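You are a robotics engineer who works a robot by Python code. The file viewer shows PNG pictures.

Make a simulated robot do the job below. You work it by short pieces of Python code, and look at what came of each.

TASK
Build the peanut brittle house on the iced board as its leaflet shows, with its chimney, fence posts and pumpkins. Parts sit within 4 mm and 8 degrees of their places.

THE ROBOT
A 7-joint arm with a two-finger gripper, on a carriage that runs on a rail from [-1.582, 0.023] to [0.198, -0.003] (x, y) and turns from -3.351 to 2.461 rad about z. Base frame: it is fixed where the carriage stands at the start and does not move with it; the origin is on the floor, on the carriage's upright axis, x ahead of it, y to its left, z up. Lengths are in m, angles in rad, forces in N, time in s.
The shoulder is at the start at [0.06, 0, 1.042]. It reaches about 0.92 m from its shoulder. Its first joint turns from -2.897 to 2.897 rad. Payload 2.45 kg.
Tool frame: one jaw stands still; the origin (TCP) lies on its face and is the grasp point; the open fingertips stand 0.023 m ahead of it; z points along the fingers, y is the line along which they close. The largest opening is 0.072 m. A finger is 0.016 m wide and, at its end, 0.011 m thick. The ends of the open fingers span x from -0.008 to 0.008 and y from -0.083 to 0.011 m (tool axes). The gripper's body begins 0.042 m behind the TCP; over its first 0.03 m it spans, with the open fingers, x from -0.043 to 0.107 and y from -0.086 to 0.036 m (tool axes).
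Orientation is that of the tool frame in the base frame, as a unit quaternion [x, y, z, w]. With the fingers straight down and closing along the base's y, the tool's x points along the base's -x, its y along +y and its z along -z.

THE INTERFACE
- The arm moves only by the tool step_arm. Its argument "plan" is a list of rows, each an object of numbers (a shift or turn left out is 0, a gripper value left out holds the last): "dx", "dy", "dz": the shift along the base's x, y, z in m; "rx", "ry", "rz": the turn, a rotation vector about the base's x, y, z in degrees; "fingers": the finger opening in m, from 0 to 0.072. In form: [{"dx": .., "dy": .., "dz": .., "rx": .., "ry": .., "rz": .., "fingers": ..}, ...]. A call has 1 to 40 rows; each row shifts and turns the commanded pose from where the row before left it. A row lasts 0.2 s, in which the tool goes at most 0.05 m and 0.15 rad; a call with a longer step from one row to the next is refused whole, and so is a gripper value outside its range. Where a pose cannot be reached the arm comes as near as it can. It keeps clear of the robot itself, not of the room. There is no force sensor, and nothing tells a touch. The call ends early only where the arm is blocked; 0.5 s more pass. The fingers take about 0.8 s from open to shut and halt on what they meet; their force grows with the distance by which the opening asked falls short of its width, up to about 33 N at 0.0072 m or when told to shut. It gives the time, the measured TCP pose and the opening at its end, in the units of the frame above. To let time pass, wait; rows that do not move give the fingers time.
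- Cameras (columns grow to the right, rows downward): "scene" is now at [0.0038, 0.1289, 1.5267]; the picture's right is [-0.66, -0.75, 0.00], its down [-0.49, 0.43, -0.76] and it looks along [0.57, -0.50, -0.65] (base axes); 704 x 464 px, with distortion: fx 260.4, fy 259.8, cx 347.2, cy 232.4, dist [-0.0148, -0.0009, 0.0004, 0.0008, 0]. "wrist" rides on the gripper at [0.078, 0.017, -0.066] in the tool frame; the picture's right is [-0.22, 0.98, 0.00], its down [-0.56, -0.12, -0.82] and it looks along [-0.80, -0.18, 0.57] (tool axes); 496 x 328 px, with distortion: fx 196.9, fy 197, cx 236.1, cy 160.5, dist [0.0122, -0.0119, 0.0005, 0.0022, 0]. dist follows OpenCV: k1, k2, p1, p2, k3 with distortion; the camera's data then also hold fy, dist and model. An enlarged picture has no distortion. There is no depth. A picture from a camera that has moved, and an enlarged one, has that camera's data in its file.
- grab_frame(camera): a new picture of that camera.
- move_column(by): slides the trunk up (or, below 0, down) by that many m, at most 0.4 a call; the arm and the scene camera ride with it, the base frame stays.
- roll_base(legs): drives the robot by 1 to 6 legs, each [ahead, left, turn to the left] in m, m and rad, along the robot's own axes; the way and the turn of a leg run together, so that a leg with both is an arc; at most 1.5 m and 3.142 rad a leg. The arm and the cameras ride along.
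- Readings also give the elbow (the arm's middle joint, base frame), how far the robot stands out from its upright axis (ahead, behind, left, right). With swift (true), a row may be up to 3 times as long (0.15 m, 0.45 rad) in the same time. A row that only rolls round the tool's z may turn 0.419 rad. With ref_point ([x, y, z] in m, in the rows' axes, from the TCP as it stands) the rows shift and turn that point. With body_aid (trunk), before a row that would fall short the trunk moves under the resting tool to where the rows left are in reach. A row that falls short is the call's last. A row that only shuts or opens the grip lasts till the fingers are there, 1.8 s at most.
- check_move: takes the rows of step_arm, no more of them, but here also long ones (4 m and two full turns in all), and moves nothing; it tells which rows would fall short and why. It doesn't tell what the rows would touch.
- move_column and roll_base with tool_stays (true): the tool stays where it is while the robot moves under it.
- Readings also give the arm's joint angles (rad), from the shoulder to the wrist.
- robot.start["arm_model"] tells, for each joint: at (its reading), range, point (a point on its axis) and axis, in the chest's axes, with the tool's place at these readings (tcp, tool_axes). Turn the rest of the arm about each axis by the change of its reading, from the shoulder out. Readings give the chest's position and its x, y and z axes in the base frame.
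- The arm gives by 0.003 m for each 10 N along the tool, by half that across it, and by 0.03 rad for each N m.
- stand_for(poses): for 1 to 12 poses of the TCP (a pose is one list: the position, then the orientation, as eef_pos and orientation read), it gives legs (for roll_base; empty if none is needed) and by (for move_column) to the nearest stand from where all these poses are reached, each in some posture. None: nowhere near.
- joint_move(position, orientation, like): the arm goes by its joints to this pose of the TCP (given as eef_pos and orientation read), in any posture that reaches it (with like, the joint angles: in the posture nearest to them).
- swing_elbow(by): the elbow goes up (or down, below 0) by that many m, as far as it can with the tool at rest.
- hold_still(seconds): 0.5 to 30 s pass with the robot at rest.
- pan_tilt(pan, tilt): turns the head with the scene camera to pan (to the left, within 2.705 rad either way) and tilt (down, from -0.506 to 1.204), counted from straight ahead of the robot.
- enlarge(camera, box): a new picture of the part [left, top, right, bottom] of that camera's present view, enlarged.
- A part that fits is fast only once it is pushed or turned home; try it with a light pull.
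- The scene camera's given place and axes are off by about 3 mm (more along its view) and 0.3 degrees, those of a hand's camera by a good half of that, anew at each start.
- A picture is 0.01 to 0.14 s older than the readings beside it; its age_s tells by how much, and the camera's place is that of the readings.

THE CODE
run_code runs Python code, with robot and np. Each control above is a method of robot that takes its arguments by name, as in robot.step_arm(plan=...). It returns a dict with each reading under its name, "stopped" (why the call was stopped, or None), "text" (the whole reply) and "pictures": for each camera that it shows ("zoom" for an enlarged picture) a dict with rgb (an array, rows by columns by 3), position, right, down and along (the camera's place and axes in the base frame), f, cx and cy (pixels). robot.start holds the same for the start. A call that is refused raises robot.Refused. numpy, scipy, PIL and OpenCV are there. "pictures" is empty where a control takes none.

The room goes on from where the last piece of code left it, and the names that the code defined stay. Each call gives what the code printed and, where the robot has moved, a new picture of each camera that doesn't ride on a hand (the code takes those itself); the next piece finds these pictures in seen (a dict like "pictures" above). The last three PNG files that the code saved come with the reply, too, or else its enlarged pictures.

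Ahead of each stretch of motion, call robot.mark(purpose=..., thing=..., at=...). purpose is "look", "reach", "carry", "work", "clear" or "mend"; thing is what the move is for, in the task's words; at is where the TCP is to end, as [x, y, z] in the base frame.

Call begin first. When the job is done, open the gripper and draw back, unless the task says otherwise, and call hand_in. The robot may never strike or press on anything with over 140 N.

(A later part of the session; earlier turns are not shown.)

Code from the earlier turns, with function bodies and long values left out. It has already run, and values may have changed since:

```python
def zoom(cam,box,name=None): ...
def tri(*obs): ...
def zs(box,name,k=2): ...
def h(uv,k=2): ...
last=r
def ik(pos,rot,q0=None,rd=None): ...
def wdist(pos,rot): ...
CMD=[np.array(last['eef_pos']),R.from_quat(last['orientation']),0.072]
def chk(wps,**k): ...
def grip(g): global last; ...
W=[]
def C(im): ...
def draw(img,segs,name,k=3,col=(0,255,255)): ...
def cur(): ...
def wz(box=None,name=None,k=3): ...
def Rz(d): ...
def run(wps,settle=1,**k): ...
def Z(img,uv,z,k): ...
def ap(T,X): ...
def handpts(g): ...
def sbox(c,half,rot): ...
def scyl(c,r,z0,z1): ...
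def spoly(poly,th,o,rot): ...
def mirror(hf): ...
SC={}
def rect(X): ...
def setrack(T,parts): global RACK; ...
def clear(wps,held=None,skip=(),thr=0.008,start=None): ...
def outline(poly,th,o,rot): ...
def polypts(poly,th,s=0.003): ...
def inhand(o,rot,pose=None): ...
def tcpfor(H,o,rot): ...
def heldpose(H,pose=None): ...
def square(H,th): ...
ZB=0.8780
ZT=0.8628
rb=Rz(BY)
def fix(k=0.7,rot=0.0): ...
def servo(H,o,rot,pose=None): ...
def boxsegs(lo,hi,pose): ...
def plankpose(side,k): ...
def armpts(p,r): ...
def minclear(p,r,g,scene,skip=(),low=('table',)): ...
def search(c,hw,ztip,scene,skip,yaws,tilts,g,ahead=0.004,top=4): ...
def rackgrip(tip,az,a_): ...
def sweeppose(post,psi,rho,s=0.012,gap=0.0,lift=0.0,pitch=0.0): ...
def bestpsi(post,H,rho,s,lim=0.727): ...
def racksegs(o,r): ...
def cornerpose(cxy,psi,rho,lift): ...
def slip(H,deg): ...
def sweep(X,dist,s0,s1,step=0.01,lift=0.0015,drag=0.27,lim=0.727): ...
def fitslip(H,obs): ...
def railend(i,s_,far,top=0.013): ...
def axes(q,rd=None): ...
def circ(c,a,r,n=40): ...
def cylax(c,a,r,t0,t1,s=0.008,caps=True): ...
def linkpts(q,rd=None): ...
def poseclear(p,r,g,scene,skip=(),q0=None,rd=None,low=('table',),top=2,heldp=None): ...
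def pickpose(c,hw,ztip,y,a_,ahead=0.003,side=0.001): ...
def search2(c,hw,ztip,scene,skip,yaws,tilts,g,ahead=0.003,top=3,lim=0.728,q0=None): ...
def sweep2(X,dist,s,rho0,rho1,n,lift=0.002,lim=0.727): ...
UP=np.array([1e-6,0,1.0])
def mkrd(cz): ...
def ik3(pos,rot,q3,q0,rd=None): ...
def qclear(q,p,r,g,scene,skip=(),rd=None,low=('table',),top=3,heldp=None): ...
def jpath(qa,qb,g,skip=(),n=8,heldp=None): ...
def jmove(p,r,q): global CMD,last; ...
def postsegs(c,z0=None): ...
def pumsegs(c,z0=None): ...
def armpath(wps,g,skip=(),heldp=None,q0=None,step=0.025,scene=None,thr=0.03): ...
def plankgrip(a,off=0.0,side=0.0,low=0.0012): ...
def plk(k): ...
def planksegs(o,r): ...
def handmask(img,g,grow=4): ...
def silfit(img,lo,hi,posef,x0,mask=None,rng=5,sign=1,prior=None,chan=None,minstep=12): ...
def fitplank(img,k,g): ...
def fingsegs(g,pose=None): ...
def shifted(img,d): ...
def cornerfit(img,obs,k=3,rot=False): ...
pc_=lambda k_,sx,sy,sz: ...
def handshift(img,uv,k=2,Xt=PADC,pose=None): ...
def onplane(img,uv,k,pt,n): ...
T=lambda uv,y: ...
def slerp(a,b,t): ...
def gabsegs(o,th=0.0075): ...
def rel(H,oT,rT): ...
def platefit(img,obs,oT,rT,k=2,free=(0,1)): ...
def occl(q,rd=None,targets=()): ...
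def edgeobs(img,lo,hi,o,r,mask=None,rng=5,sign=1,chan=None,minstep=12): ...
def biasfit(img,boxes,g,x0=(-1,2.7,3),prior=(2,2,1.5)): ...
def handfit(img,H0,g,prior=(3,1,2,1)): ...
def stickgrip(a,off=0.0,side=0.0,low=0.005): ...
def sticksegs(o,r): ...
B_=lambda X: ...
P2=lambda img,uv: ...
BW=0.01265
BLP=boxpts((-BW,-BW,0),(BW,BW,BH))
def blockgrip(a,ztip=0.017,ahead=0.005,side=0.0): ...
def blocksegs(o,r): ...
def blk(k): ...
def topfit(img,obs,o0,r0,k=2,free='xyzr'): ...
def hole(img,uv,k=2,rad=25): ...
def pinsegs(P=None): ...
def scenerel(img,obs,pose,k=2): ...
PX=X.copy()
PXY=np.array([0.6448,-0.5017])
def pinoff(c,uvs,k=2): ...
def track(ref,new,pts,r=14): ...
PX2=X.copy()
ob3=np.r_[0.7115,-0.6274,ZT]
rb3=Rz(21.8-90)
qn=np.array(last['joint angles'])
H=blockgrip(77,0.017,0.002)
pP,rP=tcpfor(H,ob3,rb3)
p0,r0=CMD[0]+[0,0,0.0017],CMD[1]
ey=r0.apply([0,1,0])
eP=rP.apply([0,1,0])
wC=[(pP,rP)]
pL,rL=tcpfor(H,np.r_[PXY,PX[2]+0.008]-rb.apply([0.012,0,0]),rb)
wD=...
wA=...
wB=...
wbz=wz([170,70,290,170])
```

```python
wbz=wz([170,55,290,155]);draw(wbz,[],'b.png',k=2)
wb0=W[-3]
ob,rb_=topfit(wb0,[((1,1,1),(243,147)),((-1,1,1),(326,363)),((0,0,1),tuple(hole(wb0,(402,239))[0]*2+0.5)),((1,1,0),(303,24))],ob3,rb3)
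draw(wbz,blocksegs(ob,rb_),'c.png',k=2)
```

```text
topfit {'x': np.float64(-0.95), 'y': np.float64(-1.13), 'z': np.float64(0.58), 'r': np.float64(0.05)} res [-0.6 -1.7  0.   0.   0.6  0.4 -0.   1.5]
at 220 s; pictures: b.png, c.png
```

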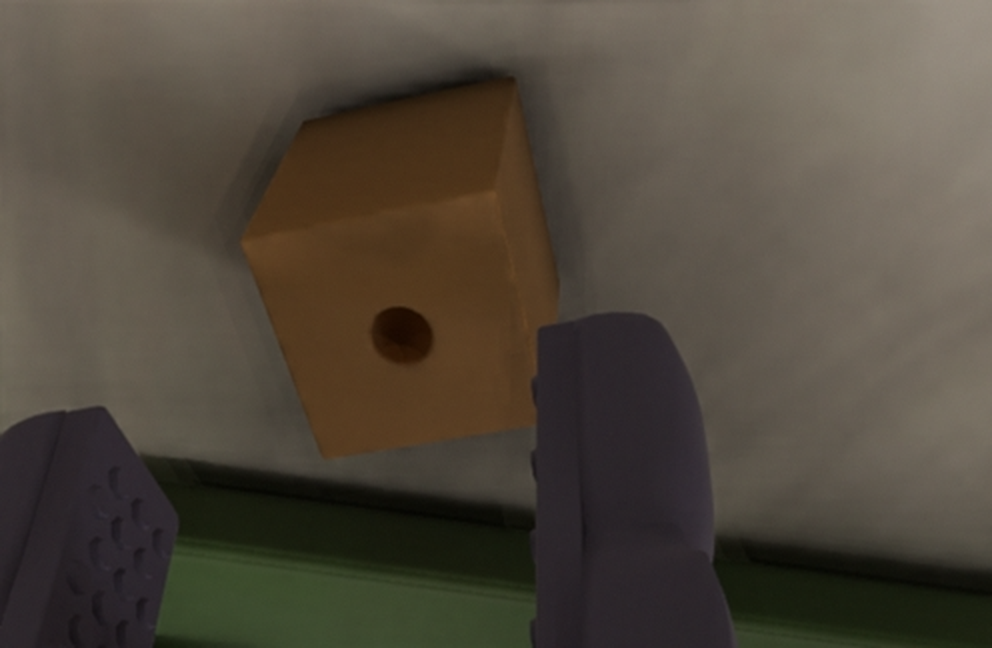

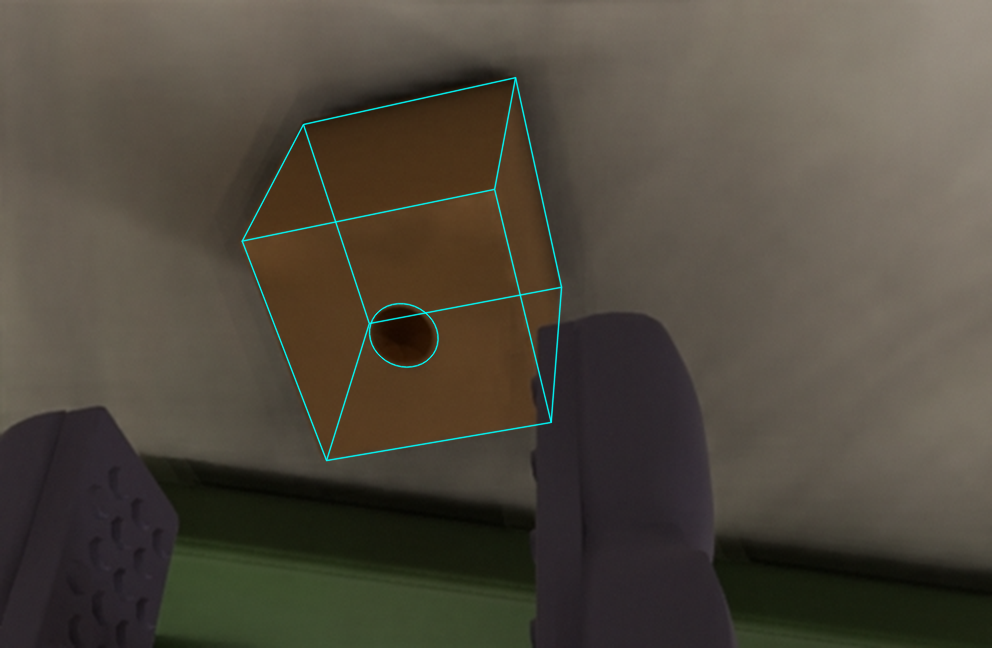

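```python
H=blockgrip(77,0.0165,0.002);pP,rP=tcpfor(H,ob,rb_)
ey=rP.apply([0,1,0]);off=np.array([-0.0002,-0.0005,0.0006])
run([(pP+off+[0,0,0.014]+ey*0.003,rP),(pP+off+ey*0.0006,rP)])
H1=inhand(ob,rb_);print('in hand',np.round(H1[0]*1000,1),np.round(H[0]*1000,1),np.round((H1[1]*H[1].inv()).as_rotvec(degrees=True),2))
if -0.0155<H1[0][1]<-0.0115:
    grip(0.0205)
wc=wz([170,70,290,170]);H1=square(inhand(ob,rb_),2*BW-0.0018);draw(wc,blocksegs(*heldpose(H1)),'a.png',k=2);print(np.round(H1[0]*1000,1))
draw(wc,[],'b.png',k=2)
```

```text
t 221.1 pos [ 0.6977 -0.6306  0.8999] err mm [ 0.9  0.4 -3. ] rot err deg [-0.01  0.15 -0.06] gap 0.038 q [0.457, 1.314, 0.899, 0.745, 2.501, -1.379, 1.052] elbow [0.429, -0.3908, 1.1253] chest z 1.0469
in hand [ -5.4 -12.8  36.2] [ -5.7 -12.6  38.6] [ 0.15  0.04 -0.02]
gap 0.0249 err mm [ 1.1  0.5 -2.8] rot err deg [ 0.02  0.06 -0.04] None
[ -5.5 -11.8  36.4]
at 222 s; pictures: scene, a.png, b.png
```

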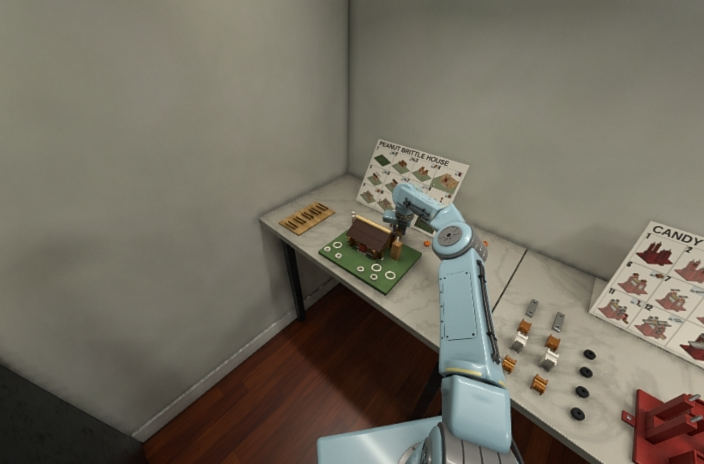

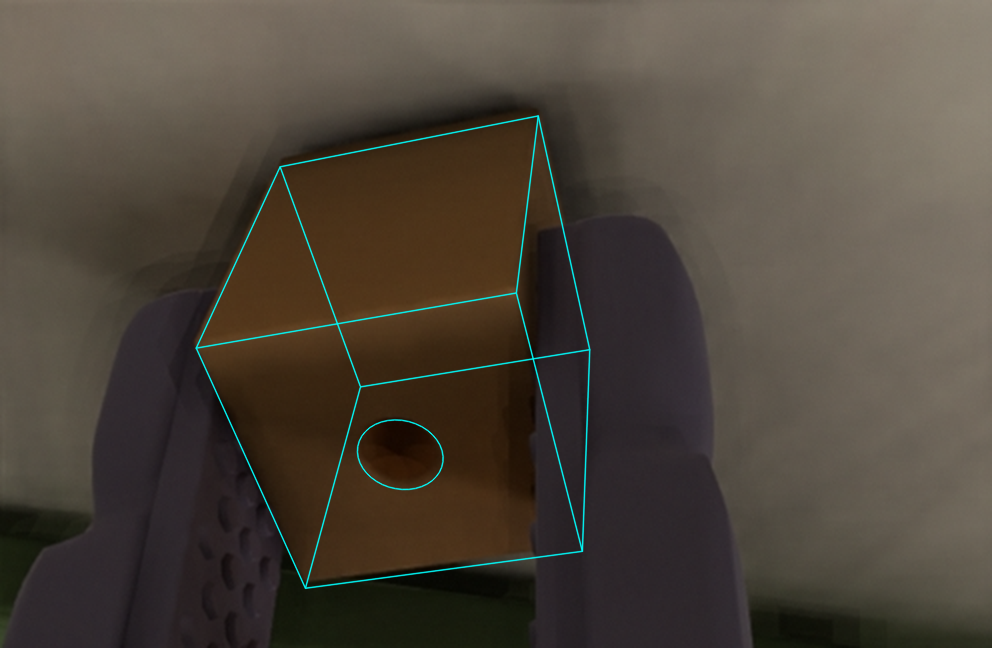

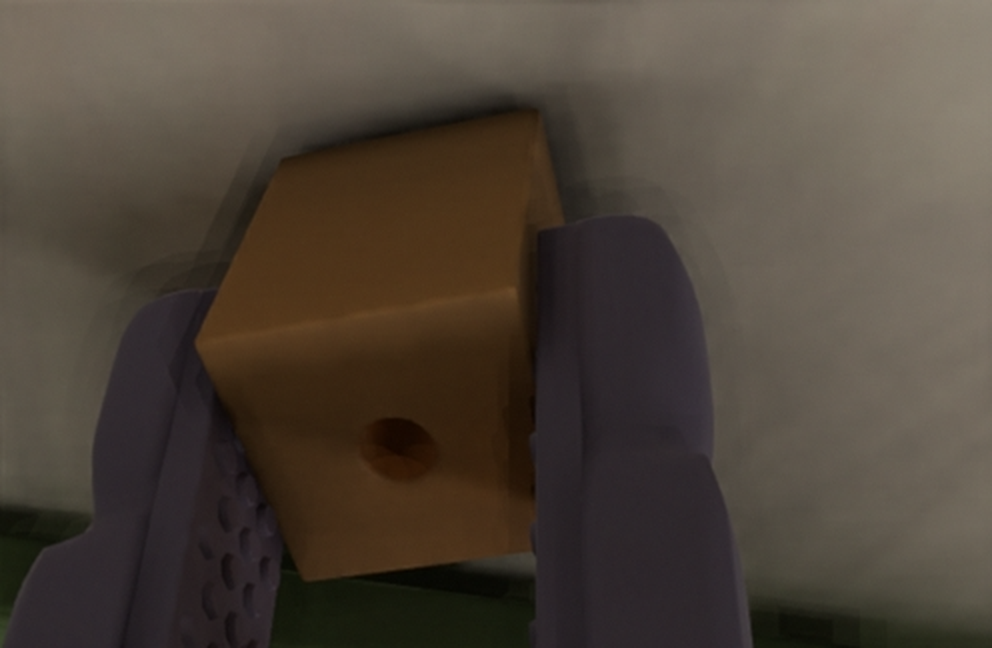

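```python
o_,r_=heldpose(H1,wc['tcp'])
o_,r_=topfit(wc,[((1,1,1),(194.5,343)),((1,-1,1),(517,287)),((0,0,1),(399,450)),((1,-1,0),(539,111)),((1,1,0),(282,159)),((-1,1,1),(305,582))],o_,r_)
H1=inhand(o_,r_,wc['tcp']);print(np.round(H1[0]*1000,1))
del SC['b3']
pL,rL=tcpfor(H1,np.r_[PX2[:2],PX2[2]+0.008]-rb.apply([0.014,0,0]),rb)
p0,r0=CMD[0],CMD[1]
wD=[(p0+[-0.004,-0.004,0.038],r0),(np.array([0.665,-0.615,1.0]),slerp(r0,rL,0.2)),(np.array([0.622,-0.555,1.03]),slerp(r0,rL,0.7)),(pL+[0,0,0.003]-rb.apply([0.008,0.004,0]),rL),(pL,rL)]
hp=H1[1].apply(BLP)+H1[0]
clear(wD,held=(hp,0.025),skip=('table',),thr=0.02);armpath(wD,0.025)
robot.mark(purpose='carry',thing='chimney block',at=[float(v) for v in tcpfor(H1,np.r_[PXY,ZB+0.07],rb)[0]])
run(wD)
wf_=wz([195,55,285,115]);draw(wf_,[circ(np.r_[PX2[:2],PX2[2]],UP,0.0016)]+blocksegs(*heldpose(H1)),'a.png',k=3)
z2=zoom('scene',[388,218,422,248]);draw(z2,[],'b.png',k=2)
wl=wz([130,0,310,119],'c.png')
```

```text
topfit {'x': np.float64(0.04), 'y': np.float64(-0.45), 'z': np.float64(-0.1), 'r': np.float64(-0.23)} res [ 0.7 -0.9  0.1 -0.1  0.5 -0.1 -0.1 -0.2 -1.   0.9 -0.4  0.5]
[ -5.1 -11.6  36.6]
clearance [(('held', 'pin'), (0.0087, '43/43')), (('box', 'gn'), (0.0184, '1/43')), (('box', 'rl'), (0.0184, '1/43'))]
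arm [] end q [ 0.87  1.12  1.38  1.42  2.53 -1.48  0.16] ik err 0.0
t 224.7 pos [ 0.6279 -0.5141  1.0213] err mm [-0.6  0.1 -0.2] rot err deg [ 0.05  0.2  -0.1 ] gap 0.0246 q [0.871, 1.122, 1.379, 1.405, 2.541, -1.494, 0.164] elbow [0.2794, -0.4097, 1.2144] chest z 1.0436
at 225 s; pictures: scene, a.png, b.png, c.png
```

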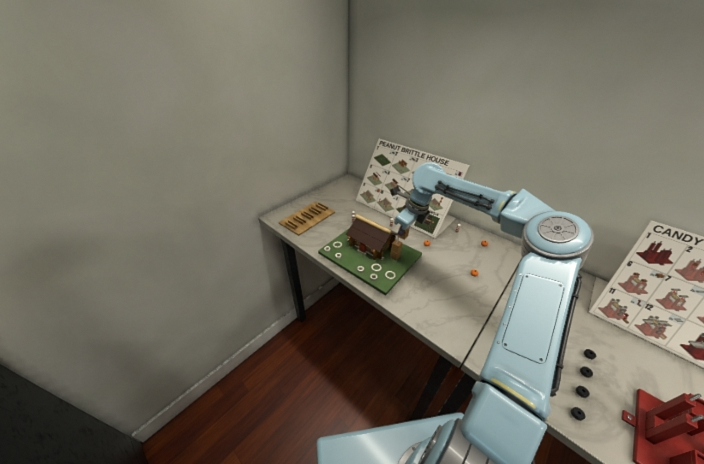

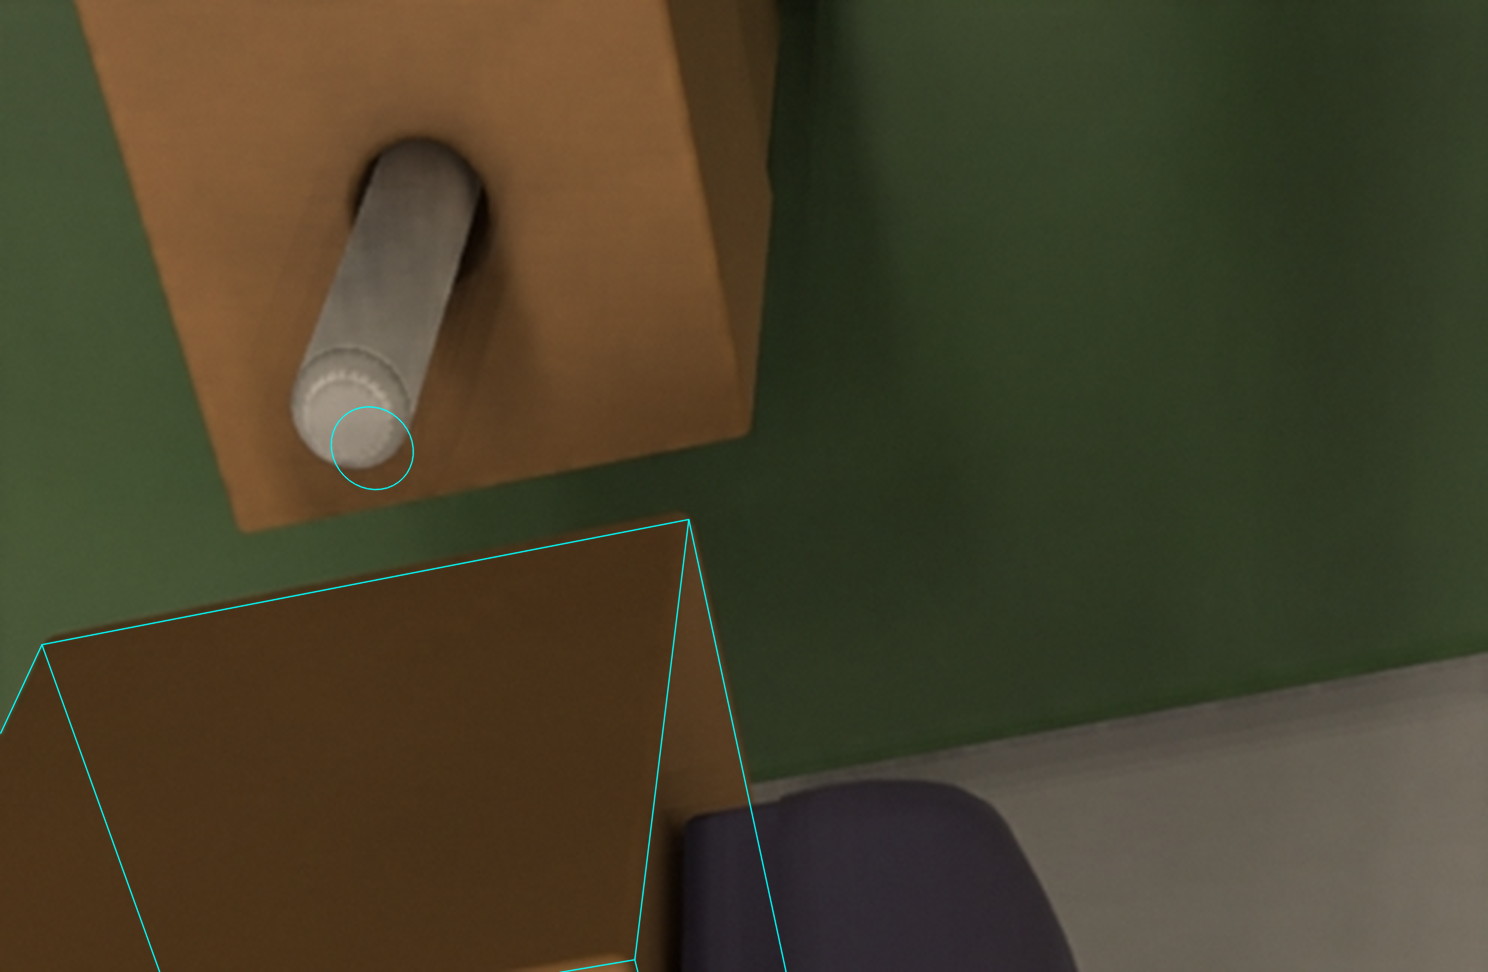

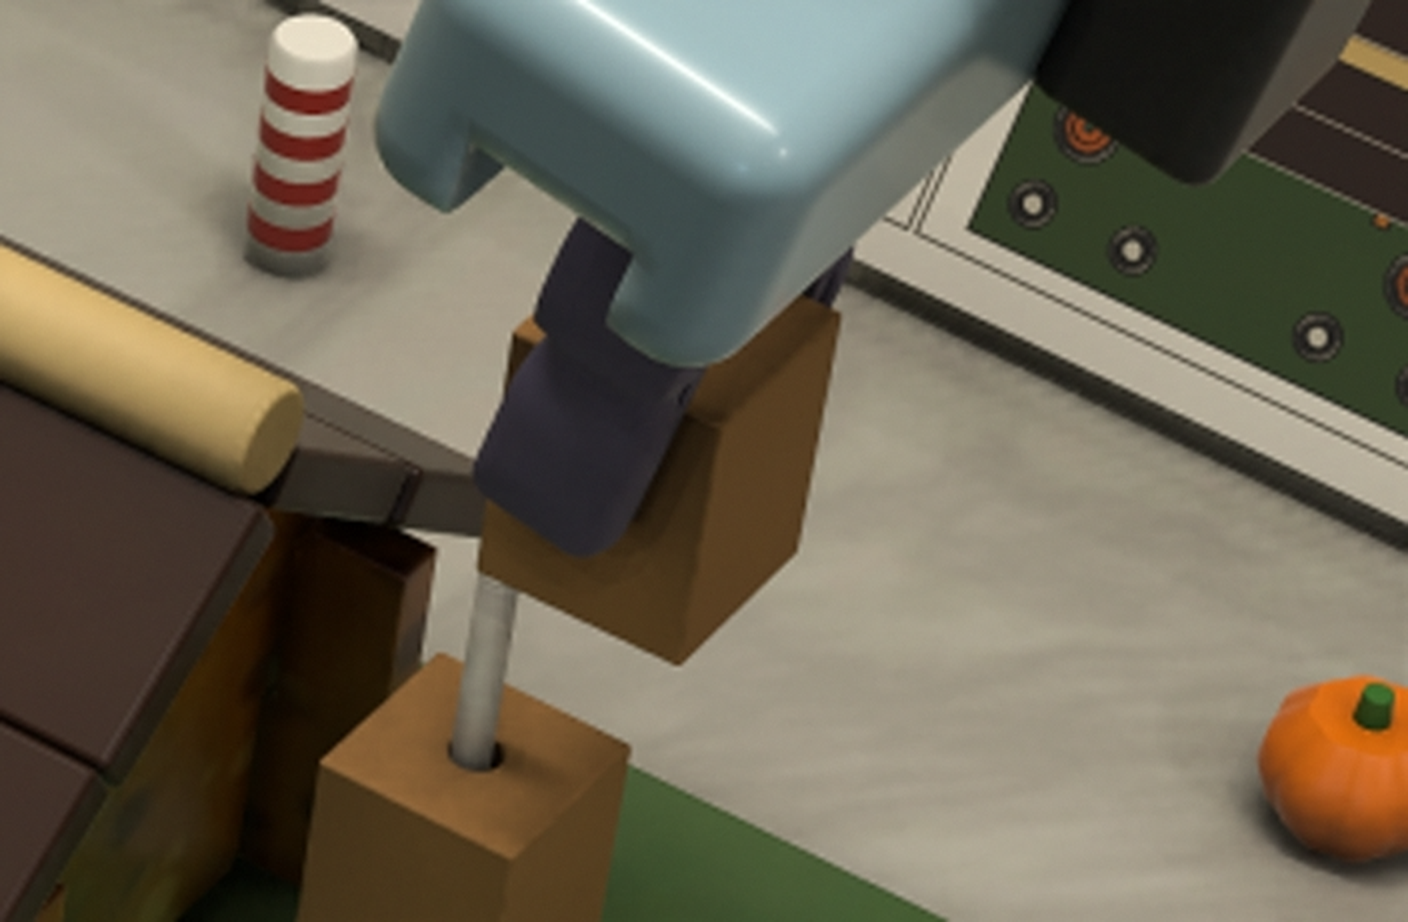

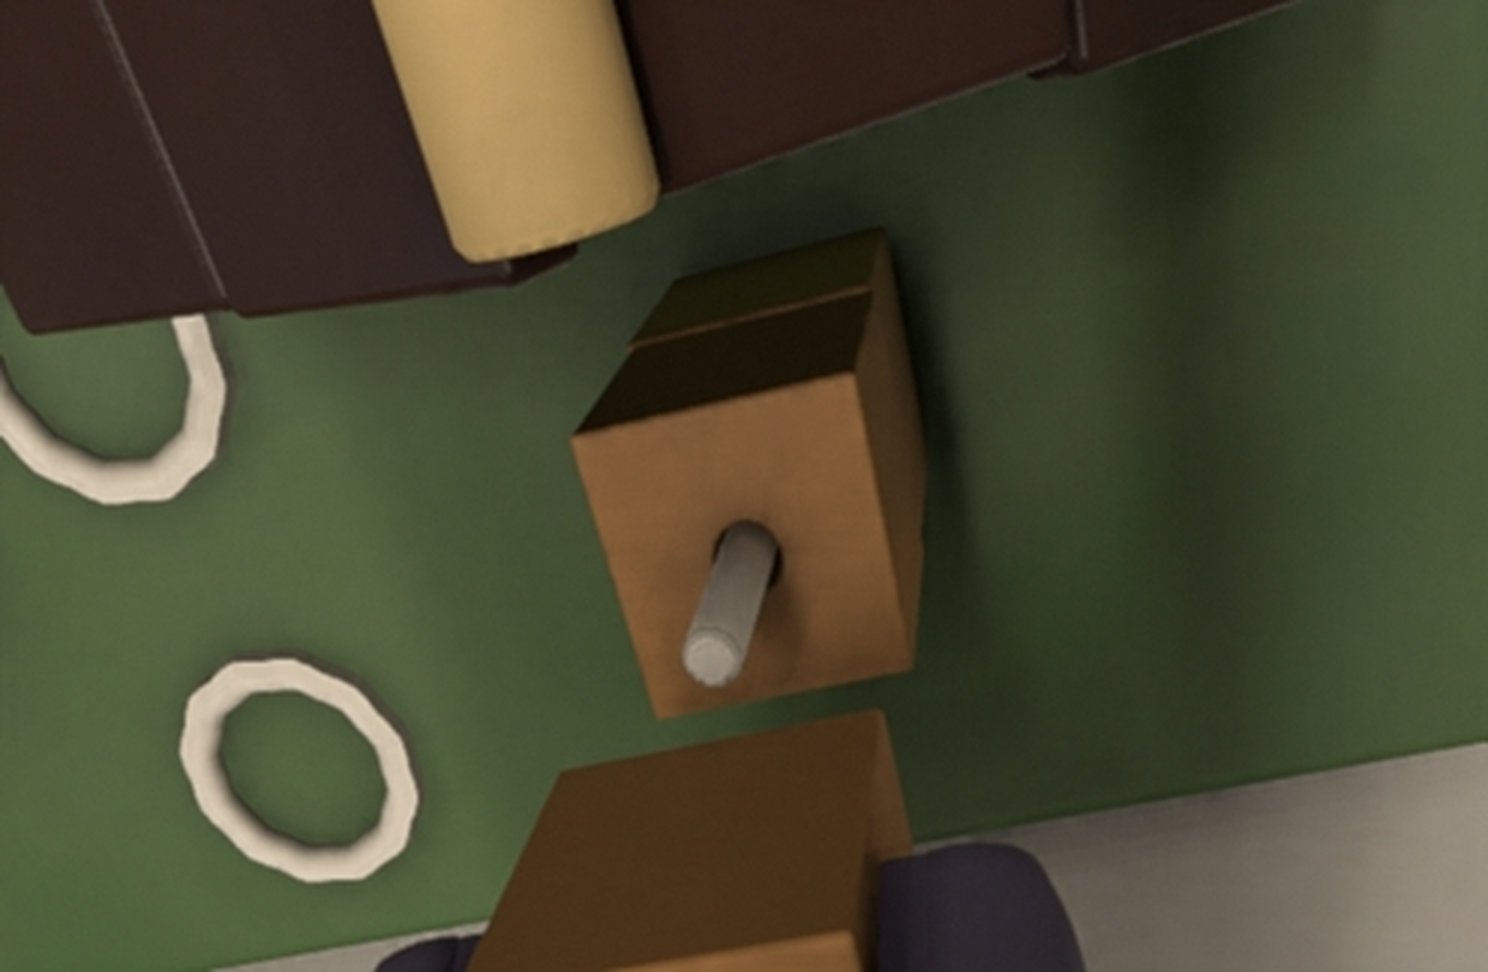

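```python
bp=heldpose(H1,wf_['tcp'])
c2=scenerel(z2,[((-1,1,0),(679,665)),((-1,-1,0),(798,550)),((1,1,1),(512,334)),((1,1,0),(477,569)),((-1,-1,1),(839,314)),((-1,1,1),(719,429))],bp)
X,res=tri((c2,h((499.5,569.5),2)),(C(wf_),h((347,415),3)));print(X,res,'pin top - block bottom (board axes)',np.round(rb.inv().apply(X-bp[0])*1000,2))
CT=[]
for a_,b_ in (((321,763),(572,435)),((441,653),(855,372)),((629,747),(913,668)),((509,859),(659,719))):
    Xc,res=tri((c2,h(a_,2)),(C(wl),h(b_,3)));CT.append(Xc);print(np.round(rb.inv().apply(Xc-X)*1000,1),res)
ZC2=np.mean(CT,0)[2];print(ZC2)
PX3=X+rb.apply([-0.0002,0,0])
LM4=[CT[0],CT[1],Z(wl,(480,255),0.982,3),Z(wl,(650,195),0.982,3),Z(wl,(1065,65),0.954,3),Z(wl,(232,305),0.956,3)]
p1,r1=tcpfor(H1,PX3+[0,0,0.0018],rb)
run([(p1+[0.0004,0,0],r1,None,0.01)])
wn=wz([130,0,310,119],'a.png');d_=track(wl,wn,LM4);rel(H1,PX3,rb)
```

```text
scene shift [-2.1  0.5 -1.8] res [-0.6 -1.1 -1.1  0.   0.9  0.2  0.3 -1.   0.3  1.9  0.2 -0. ]
[ 0.6463 -0.501   0.9751] [0.1, 0.1] pin top - block bottom (board axes) [15.66  0.89 -9.5 ]
[ 12.   12.7 -27.1] [0.1, 0.1]
[ 11.8 -12.6 -26.9] [0.0, 0.0]
[-13.5 -12.4 -27.1] [0.1, 0.1]
[-13.3  12.9 -27. ] [0.3, 0.3]
0.9480097751724385
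t 225.5 pos [ 0.6433 -0.5138  1.0134] err mm [-0.3 -1.1 -0.2] rot err deg [ 0.08  0.28 -0.16] gap 0.0246 q [0.829, 1.138, 1.36, 1.372, 2.531, -1.489, 0.168] elbow [0.2942, -0.41, 1.2063] chest z 1.0436
    [ 0.19 -0.38] 0.91
    [ 0.22 -0.06] 0.94
    [0.41 0.31] 0.96
    [0.09 0.18] 0.96
    [-0.65 -0.05] 0.93
off (len,up,normal) mm [-0.  -1.1  1.6] deg [ 0.08  0.28 -0.16]
at 225 s; pictures: scene, a.png
```

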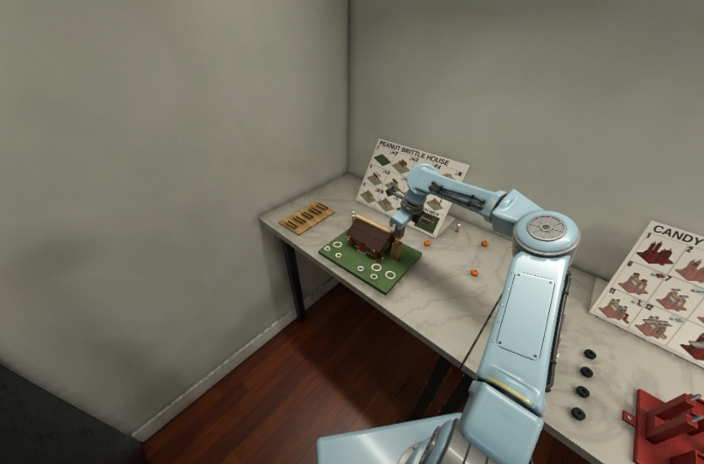

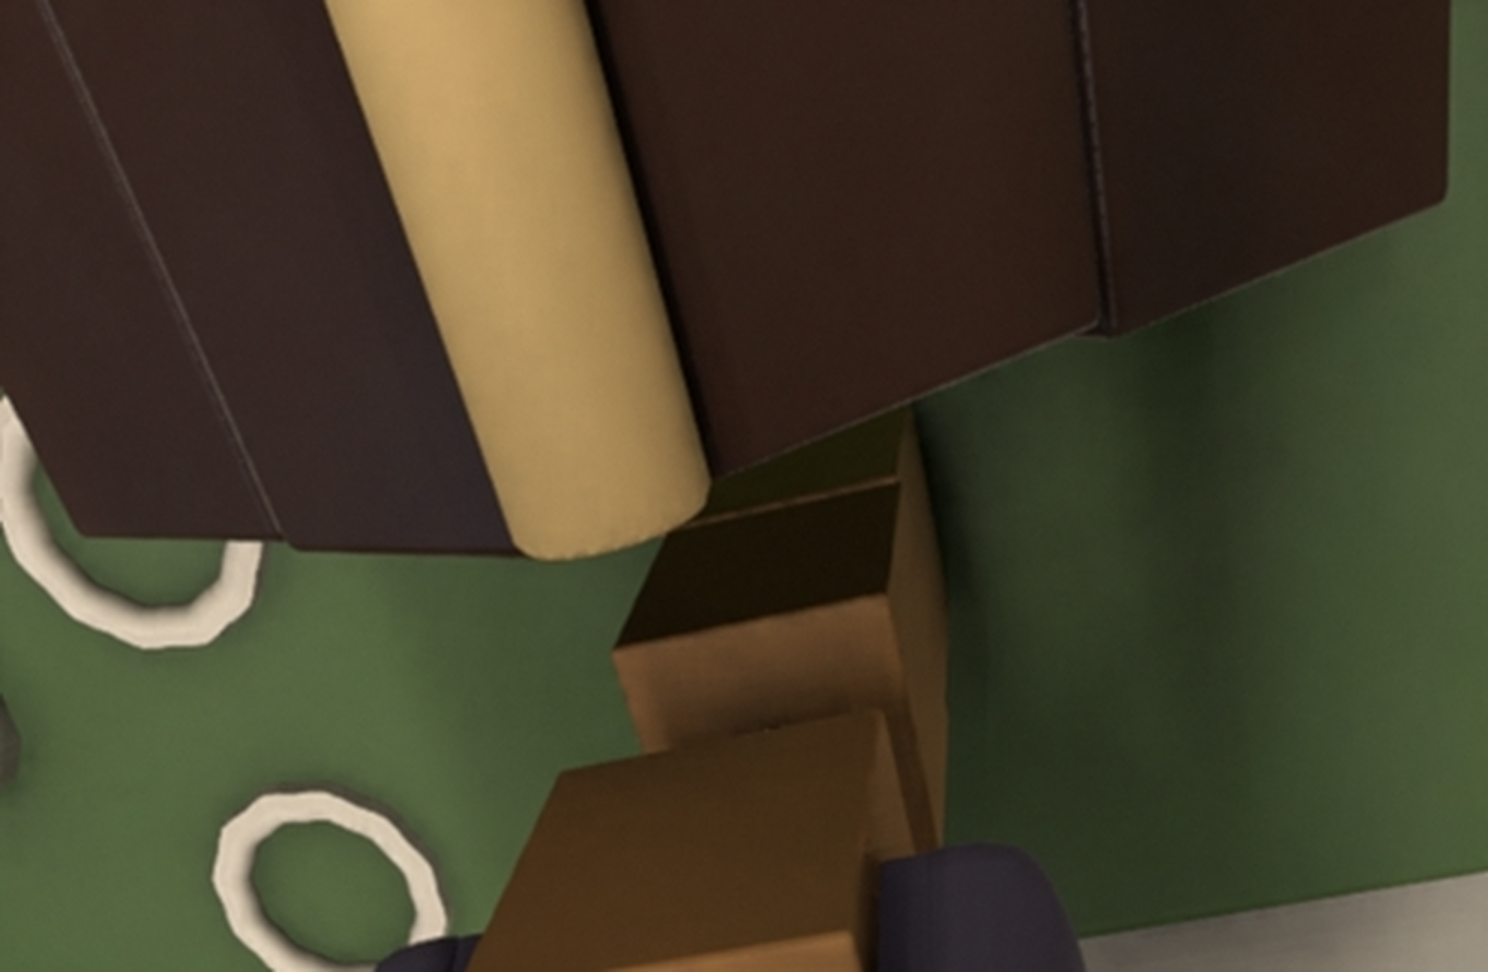

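```python
wh0=wz([170,70,290,170])
c0=CMD[0].copy()
run([(c0+[-0.0002,0.0008,-0.001],CMD[1]),(c0+[-0.0002,0.0008,-0.007],CMD[1],None,0.003)])
rel(H1,PX3,rb)
wh=wz([170,70,290,170],'a.png',k=2);print(hole(wh0,(399,450),rad=32)[0],hole(wh,(399,450),rad=32)[0])
```

```text
t 226.3 pos [ 0.6442 -0.5119  1.0073] err mm [0.8 0.1 0.6] rot err deg [-0.03  0.29 -0.11] gap 0.0246 q [0.829, 1.143, 1.353, 1.384, 2.515, -1.471, 0.169] elbow [0.2956, -0.4102, 1.2024] chest z 1.0436
off (len,up,normal) mm [ 0.8  0.8 -4.6] deg [-0.02  0.29 -0.11]
[198.4805 223.9707] [198.4951 223.9837]
at 226 s; pictures: scene, a.png
```

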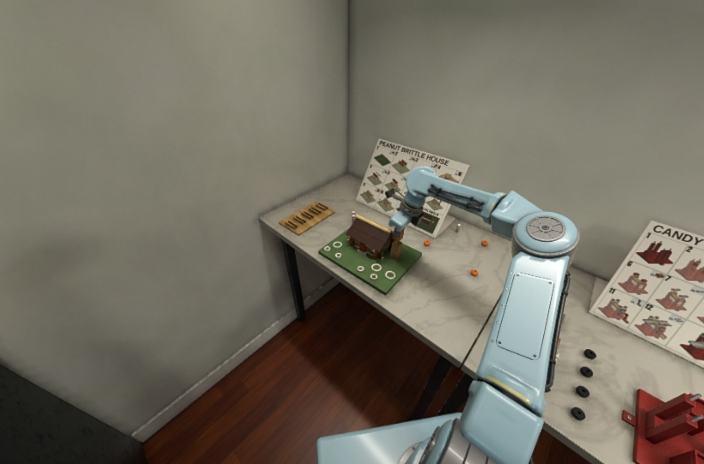

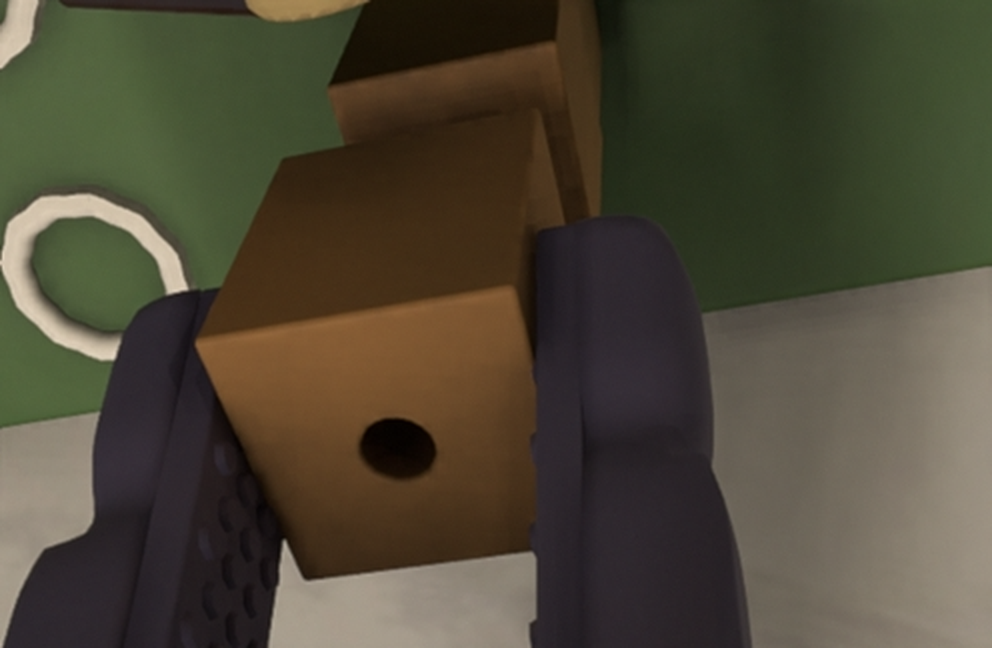

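```python
pe,re_=tcpfor(H1,np.r_[PX3[:2]+[-0.0004,0.0001],ZC2+0.0005],rb)
run([(pe+[0,0,0.005],re_,None,0.009),(pe,re_)])
rel(H1,np.r_[PX3[:2],ZC2],rb)
z3=zoom('scene',[378,222,418,260]);draw(z3,[],'b.png',k=2)
wh=wz(None,'a.png',k=3)
```

```text
t 227.2 pos [ 0.6422 -0.5123  0.9853] err mm [-0.6  0.4  0.1] rot err deg [ 0.02  0.05 -0.27] gap 0.0246 q [0.841, 1.182, 1.358, 1.414, 2.459, -1.443, 0.183] elbow [0.2952, -0.418, 1.1897] chest z 1.0439
off (len,up,normal) mm [-1.   0.5  0.6] deg [ 0.02  0.05 -0.27]
at 227 s; pictures: scene, b.png, a.png
```

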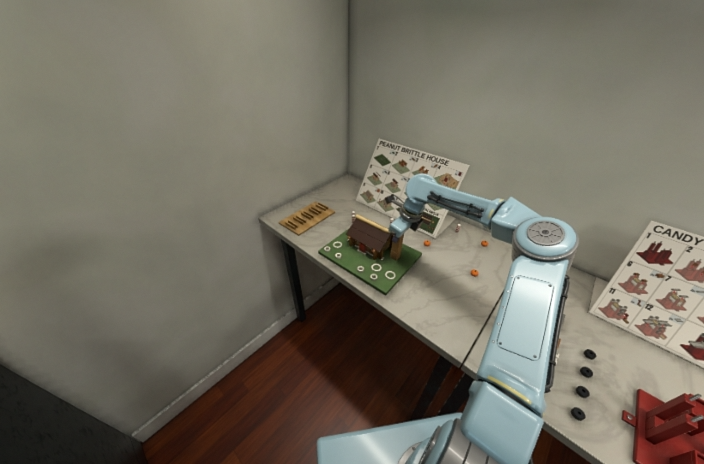

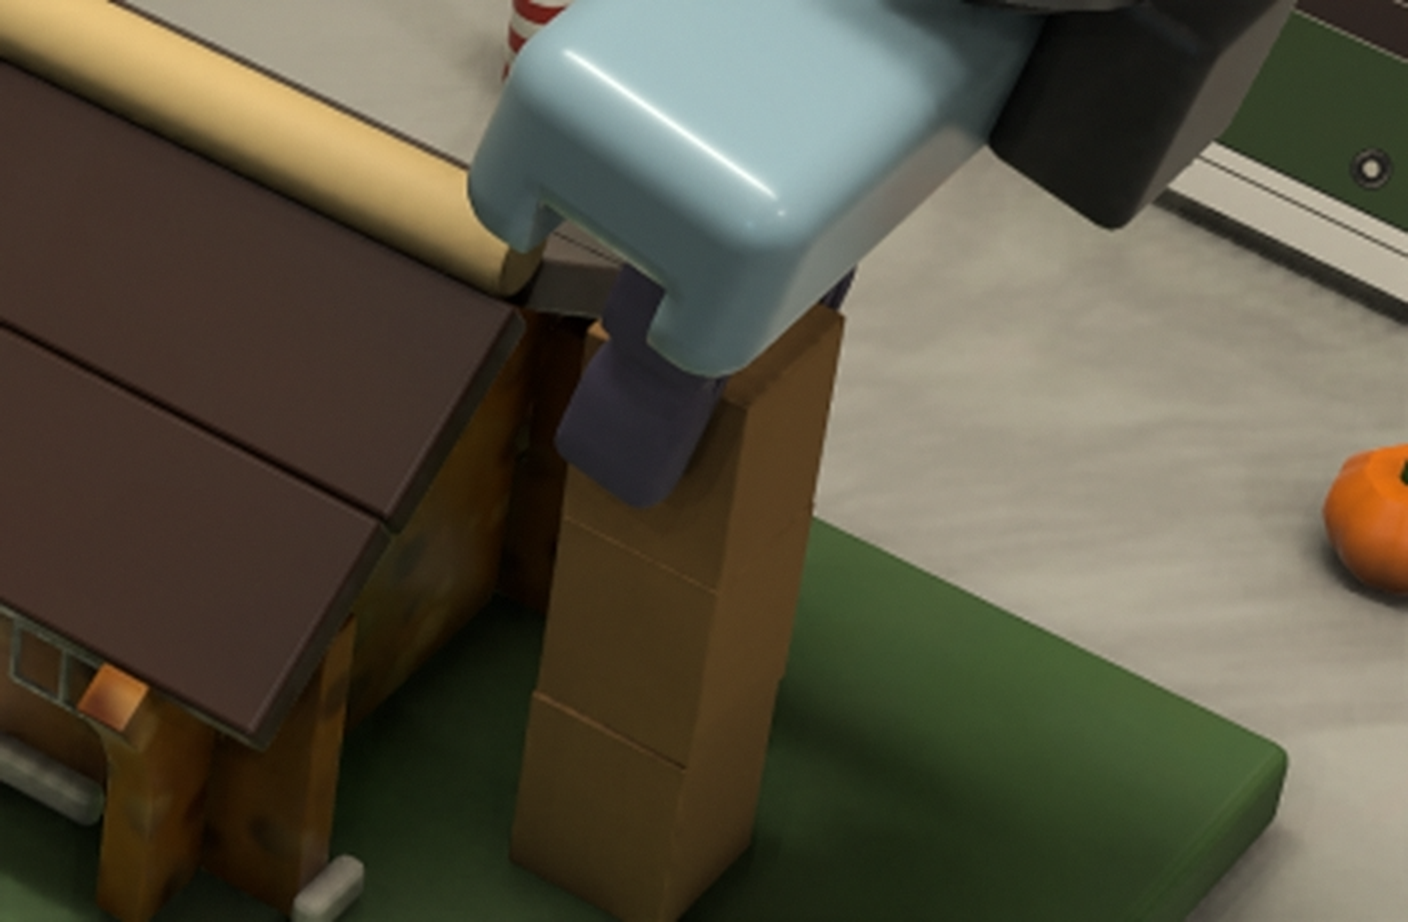

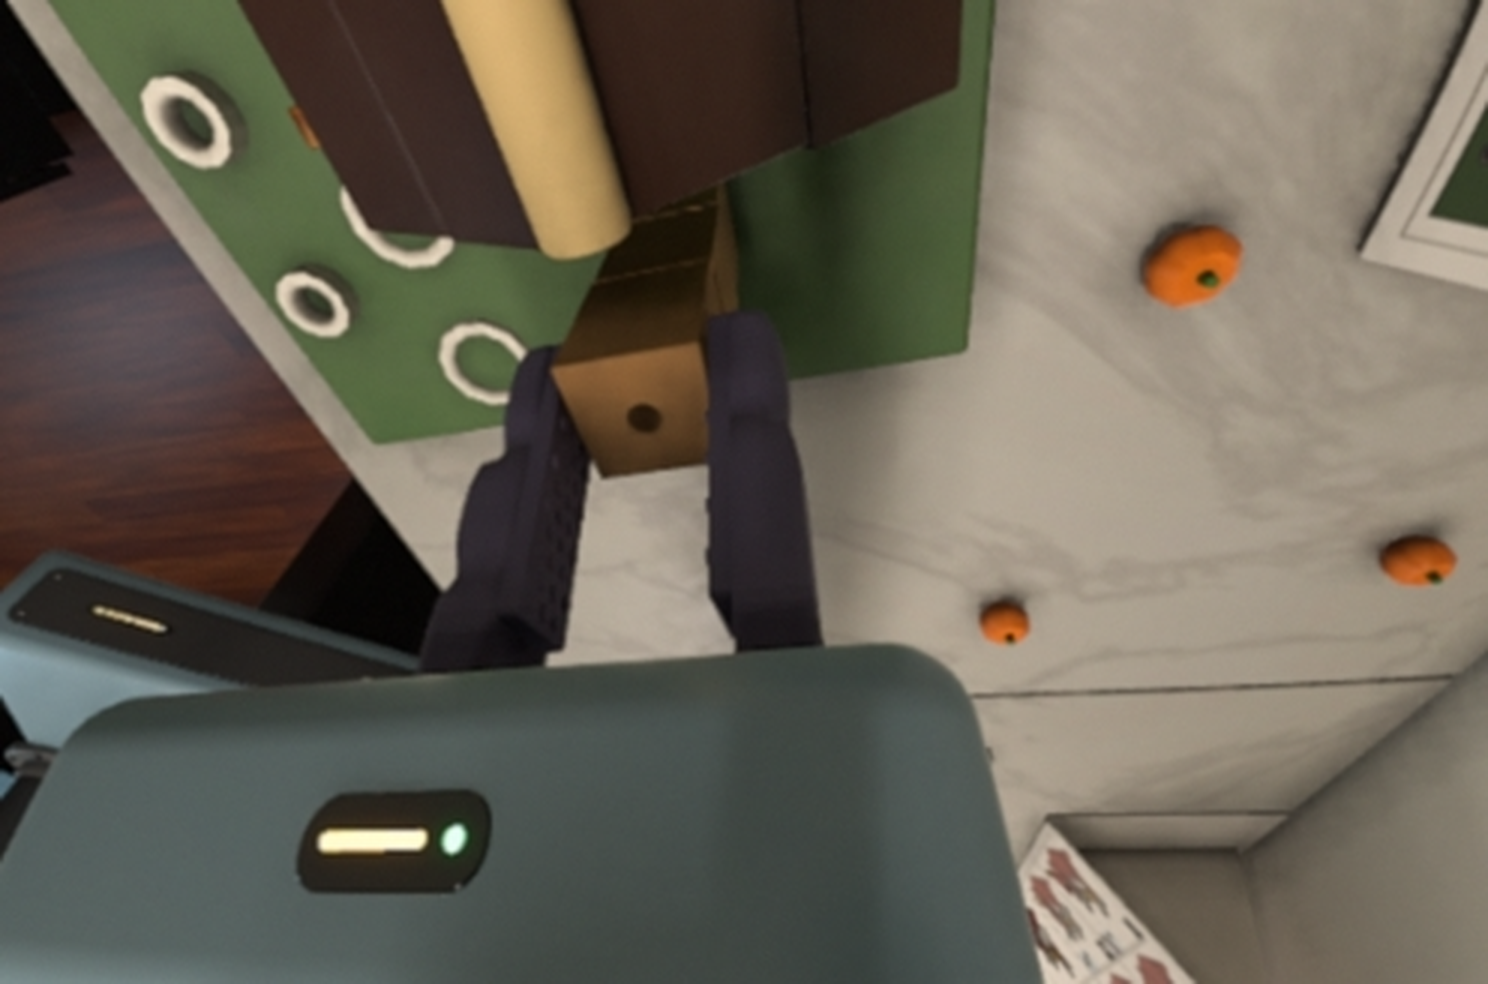

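```python
Xs,res=tri((c2,h((104,776),2)),(C(wl),h((233,305),3)));print(np.round(rb.inv().apply(Xs-PX3)*1000,1),Xs,res)
Xt,res=tri((c2,h((259,503),2)),(C(wl),h((508,275),3)));print(np.round(rb.inv().apply(Xt-PX3)*1000,1),Xt,res)
sl=np.arctan2(Xt[2]-Xs[2],rb.inv().apply(Xs-Xt)[1]);print('slope',np.degrees(sl))
for nm,uv,z_ in (('fl',(120,325),Xs[2]-0.009),('fu',(370,302),(Xs[2]+Xt[2])/2),('ru',(860,128),(Xs[2]+Xt[2])/2),('rl',(1200,35),Xs[2]-0.009)):
    print(nm,np.round(rb.inv().apply(Z(wl,uv,z_,3)-PX3)*1000,1))
draw(z2,[],'b.png',k=2)
zz=zoom('wrist',[190,90,280,150]);draw(zz,[],'a.png',k=2)
```

```text
[ 27.5  35.3 -22.6] [ 0.6725 -0.4649  0.9525] [0.2, 0.2]
[27.7  6.5 -0.8] [ 0.6735 -0.4937  0.9742] [0.2, 0.2]
slope 37.06164414983187
fl [ 27.5  49.9 -31.6]
fu [ 26.8  20.4 -11.7]
ru [ 29.4 -17.9 -11.7]
rl [ 27.8 -43.  -31.6]
at 227 s; pictures: b.png, a.png
```

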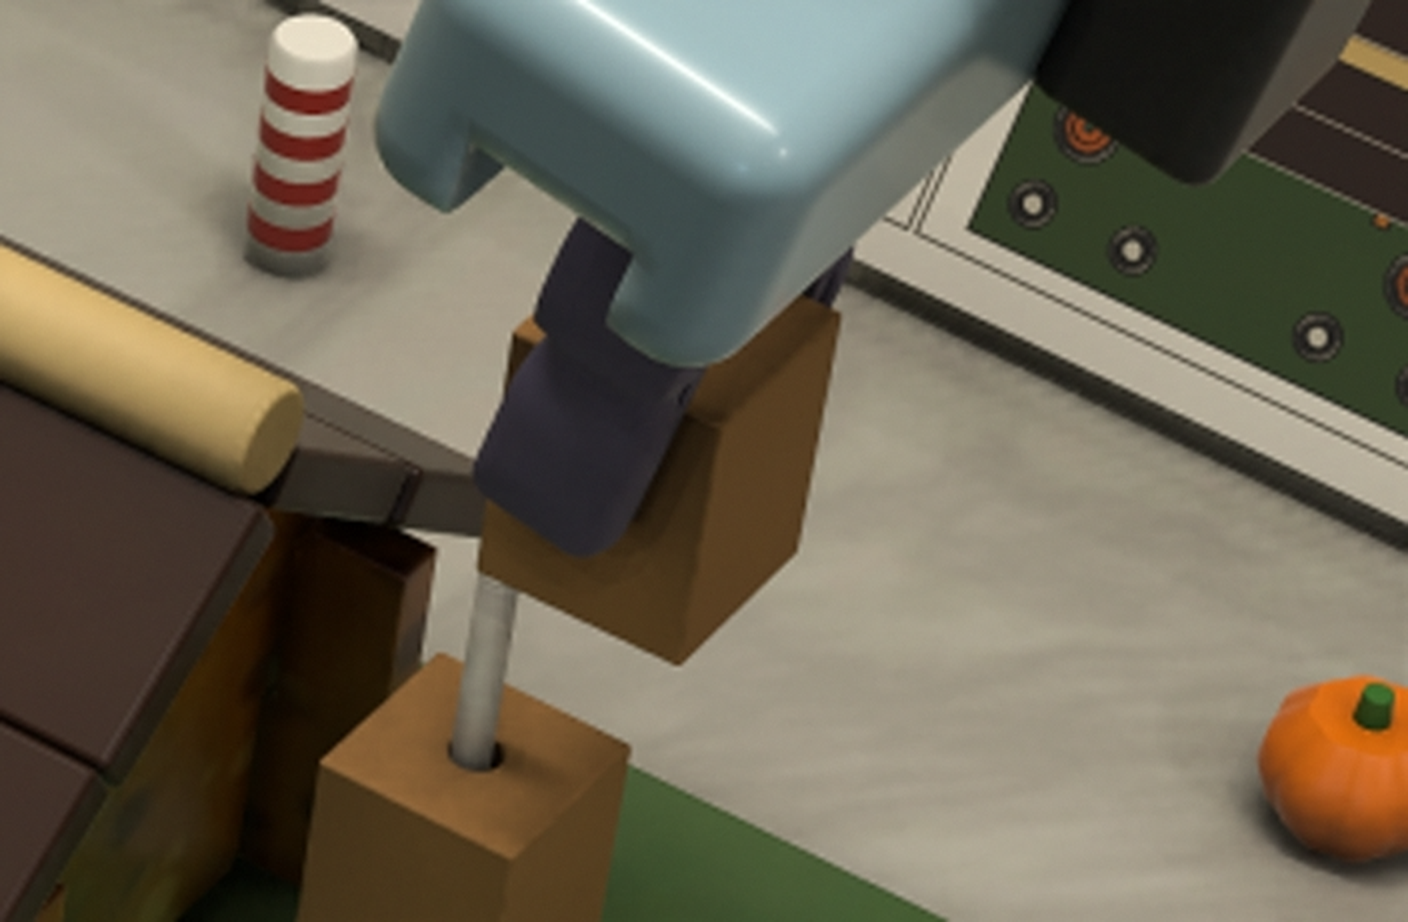

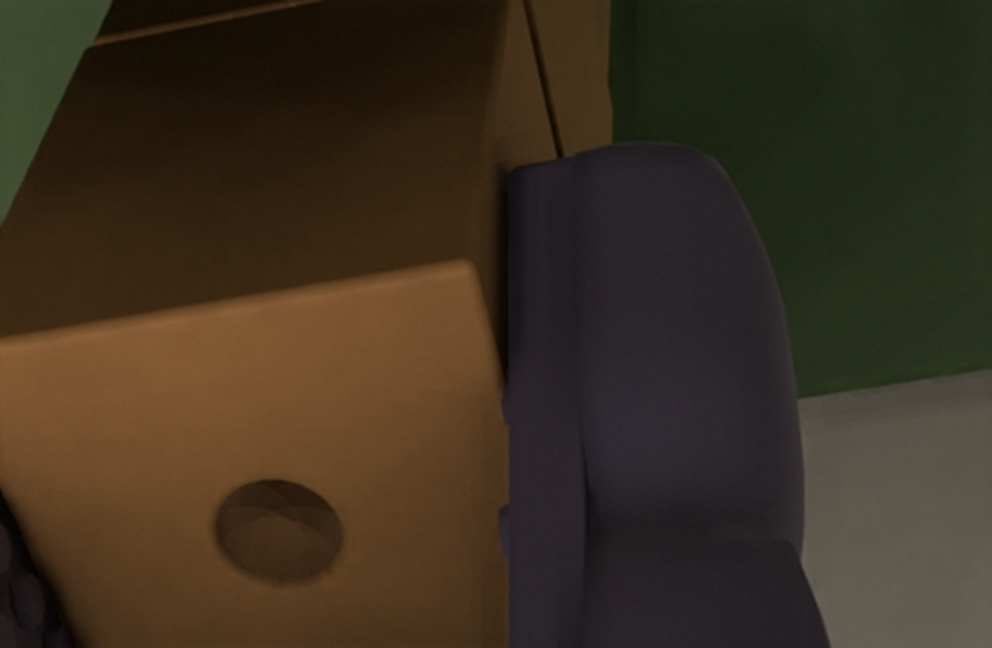

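```python
SC['c3']=sbox(np.r_[PXY,ZB+0.034*2.5],(BW,BW,0.034/2),rb)
rN=CMD[1];fc=rN.apply([0.008,0,0.023])
def npos(x): return np.r_[(PX3+rb.apply([x,-0.0168,0]))[:2],0.9482]-fc
p0=CMD[0].copy();ey=rN.apply([0,1,0])
wN=[(p0,rN,0.045),(p0,rN),(p0+ey*0.004,rN),(npos(0.0235),rN,None,0.009)]
print(npos(0.0235),p0);clear(wN,thr=0.012)
robot.mark(purpose='mend',thing='front roof planks',at=[float(v) for v in npos(0.0295)])
run(wN)
tp,tr=cur();print('corner',np.round(rb.inv().apply(tp+tr.apply([0.008,-last['finger_gap'],0.023])-PX3)*1000,1))
wq=wz([120,50,300,169]);draw(wq,fingsegs(last['finger_gap']),'a.png',k=3)
z3=zoom('scene',[378,222,418,260]);draw(z3,[],'b.png',k=2)
```

```text
[ 0.6571 -0.5176  0.9688] [ 0.6428 -0.5126  0.9853]
clearance [(('fix', 'c3'), (-0.0018, '2/7')), (('fix', 'c2'), (0.0036, '7/7')), (('fix', 'ru'), (0.0053, '7/7')), (('mov', 'fl'), (0.0056, '7/7')), (('mov', 'fu'), (0.0056, '7/7')), (('fix', 'rl'), (0.0076, '7/7')), (('fix', 'pin'), (0.0094, '2/7'))]
t 229.2 pos [ 0.6574 -0.5178  0.9671] err mm [ 0.3 -0.2 -1.7] rot err deg [ 0.09  0.1  -0.24] gap 0.0447 q [0.798, 1.216, 1.333, 1.365, 2.435, -1.429, 0.169] elbow [0.3052, -0.4231, 1.1768] chest z 1.0438
corner [ 23.8  27.6 -28.5]
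at 229 s; pictures: scene, a.png, b.png
```

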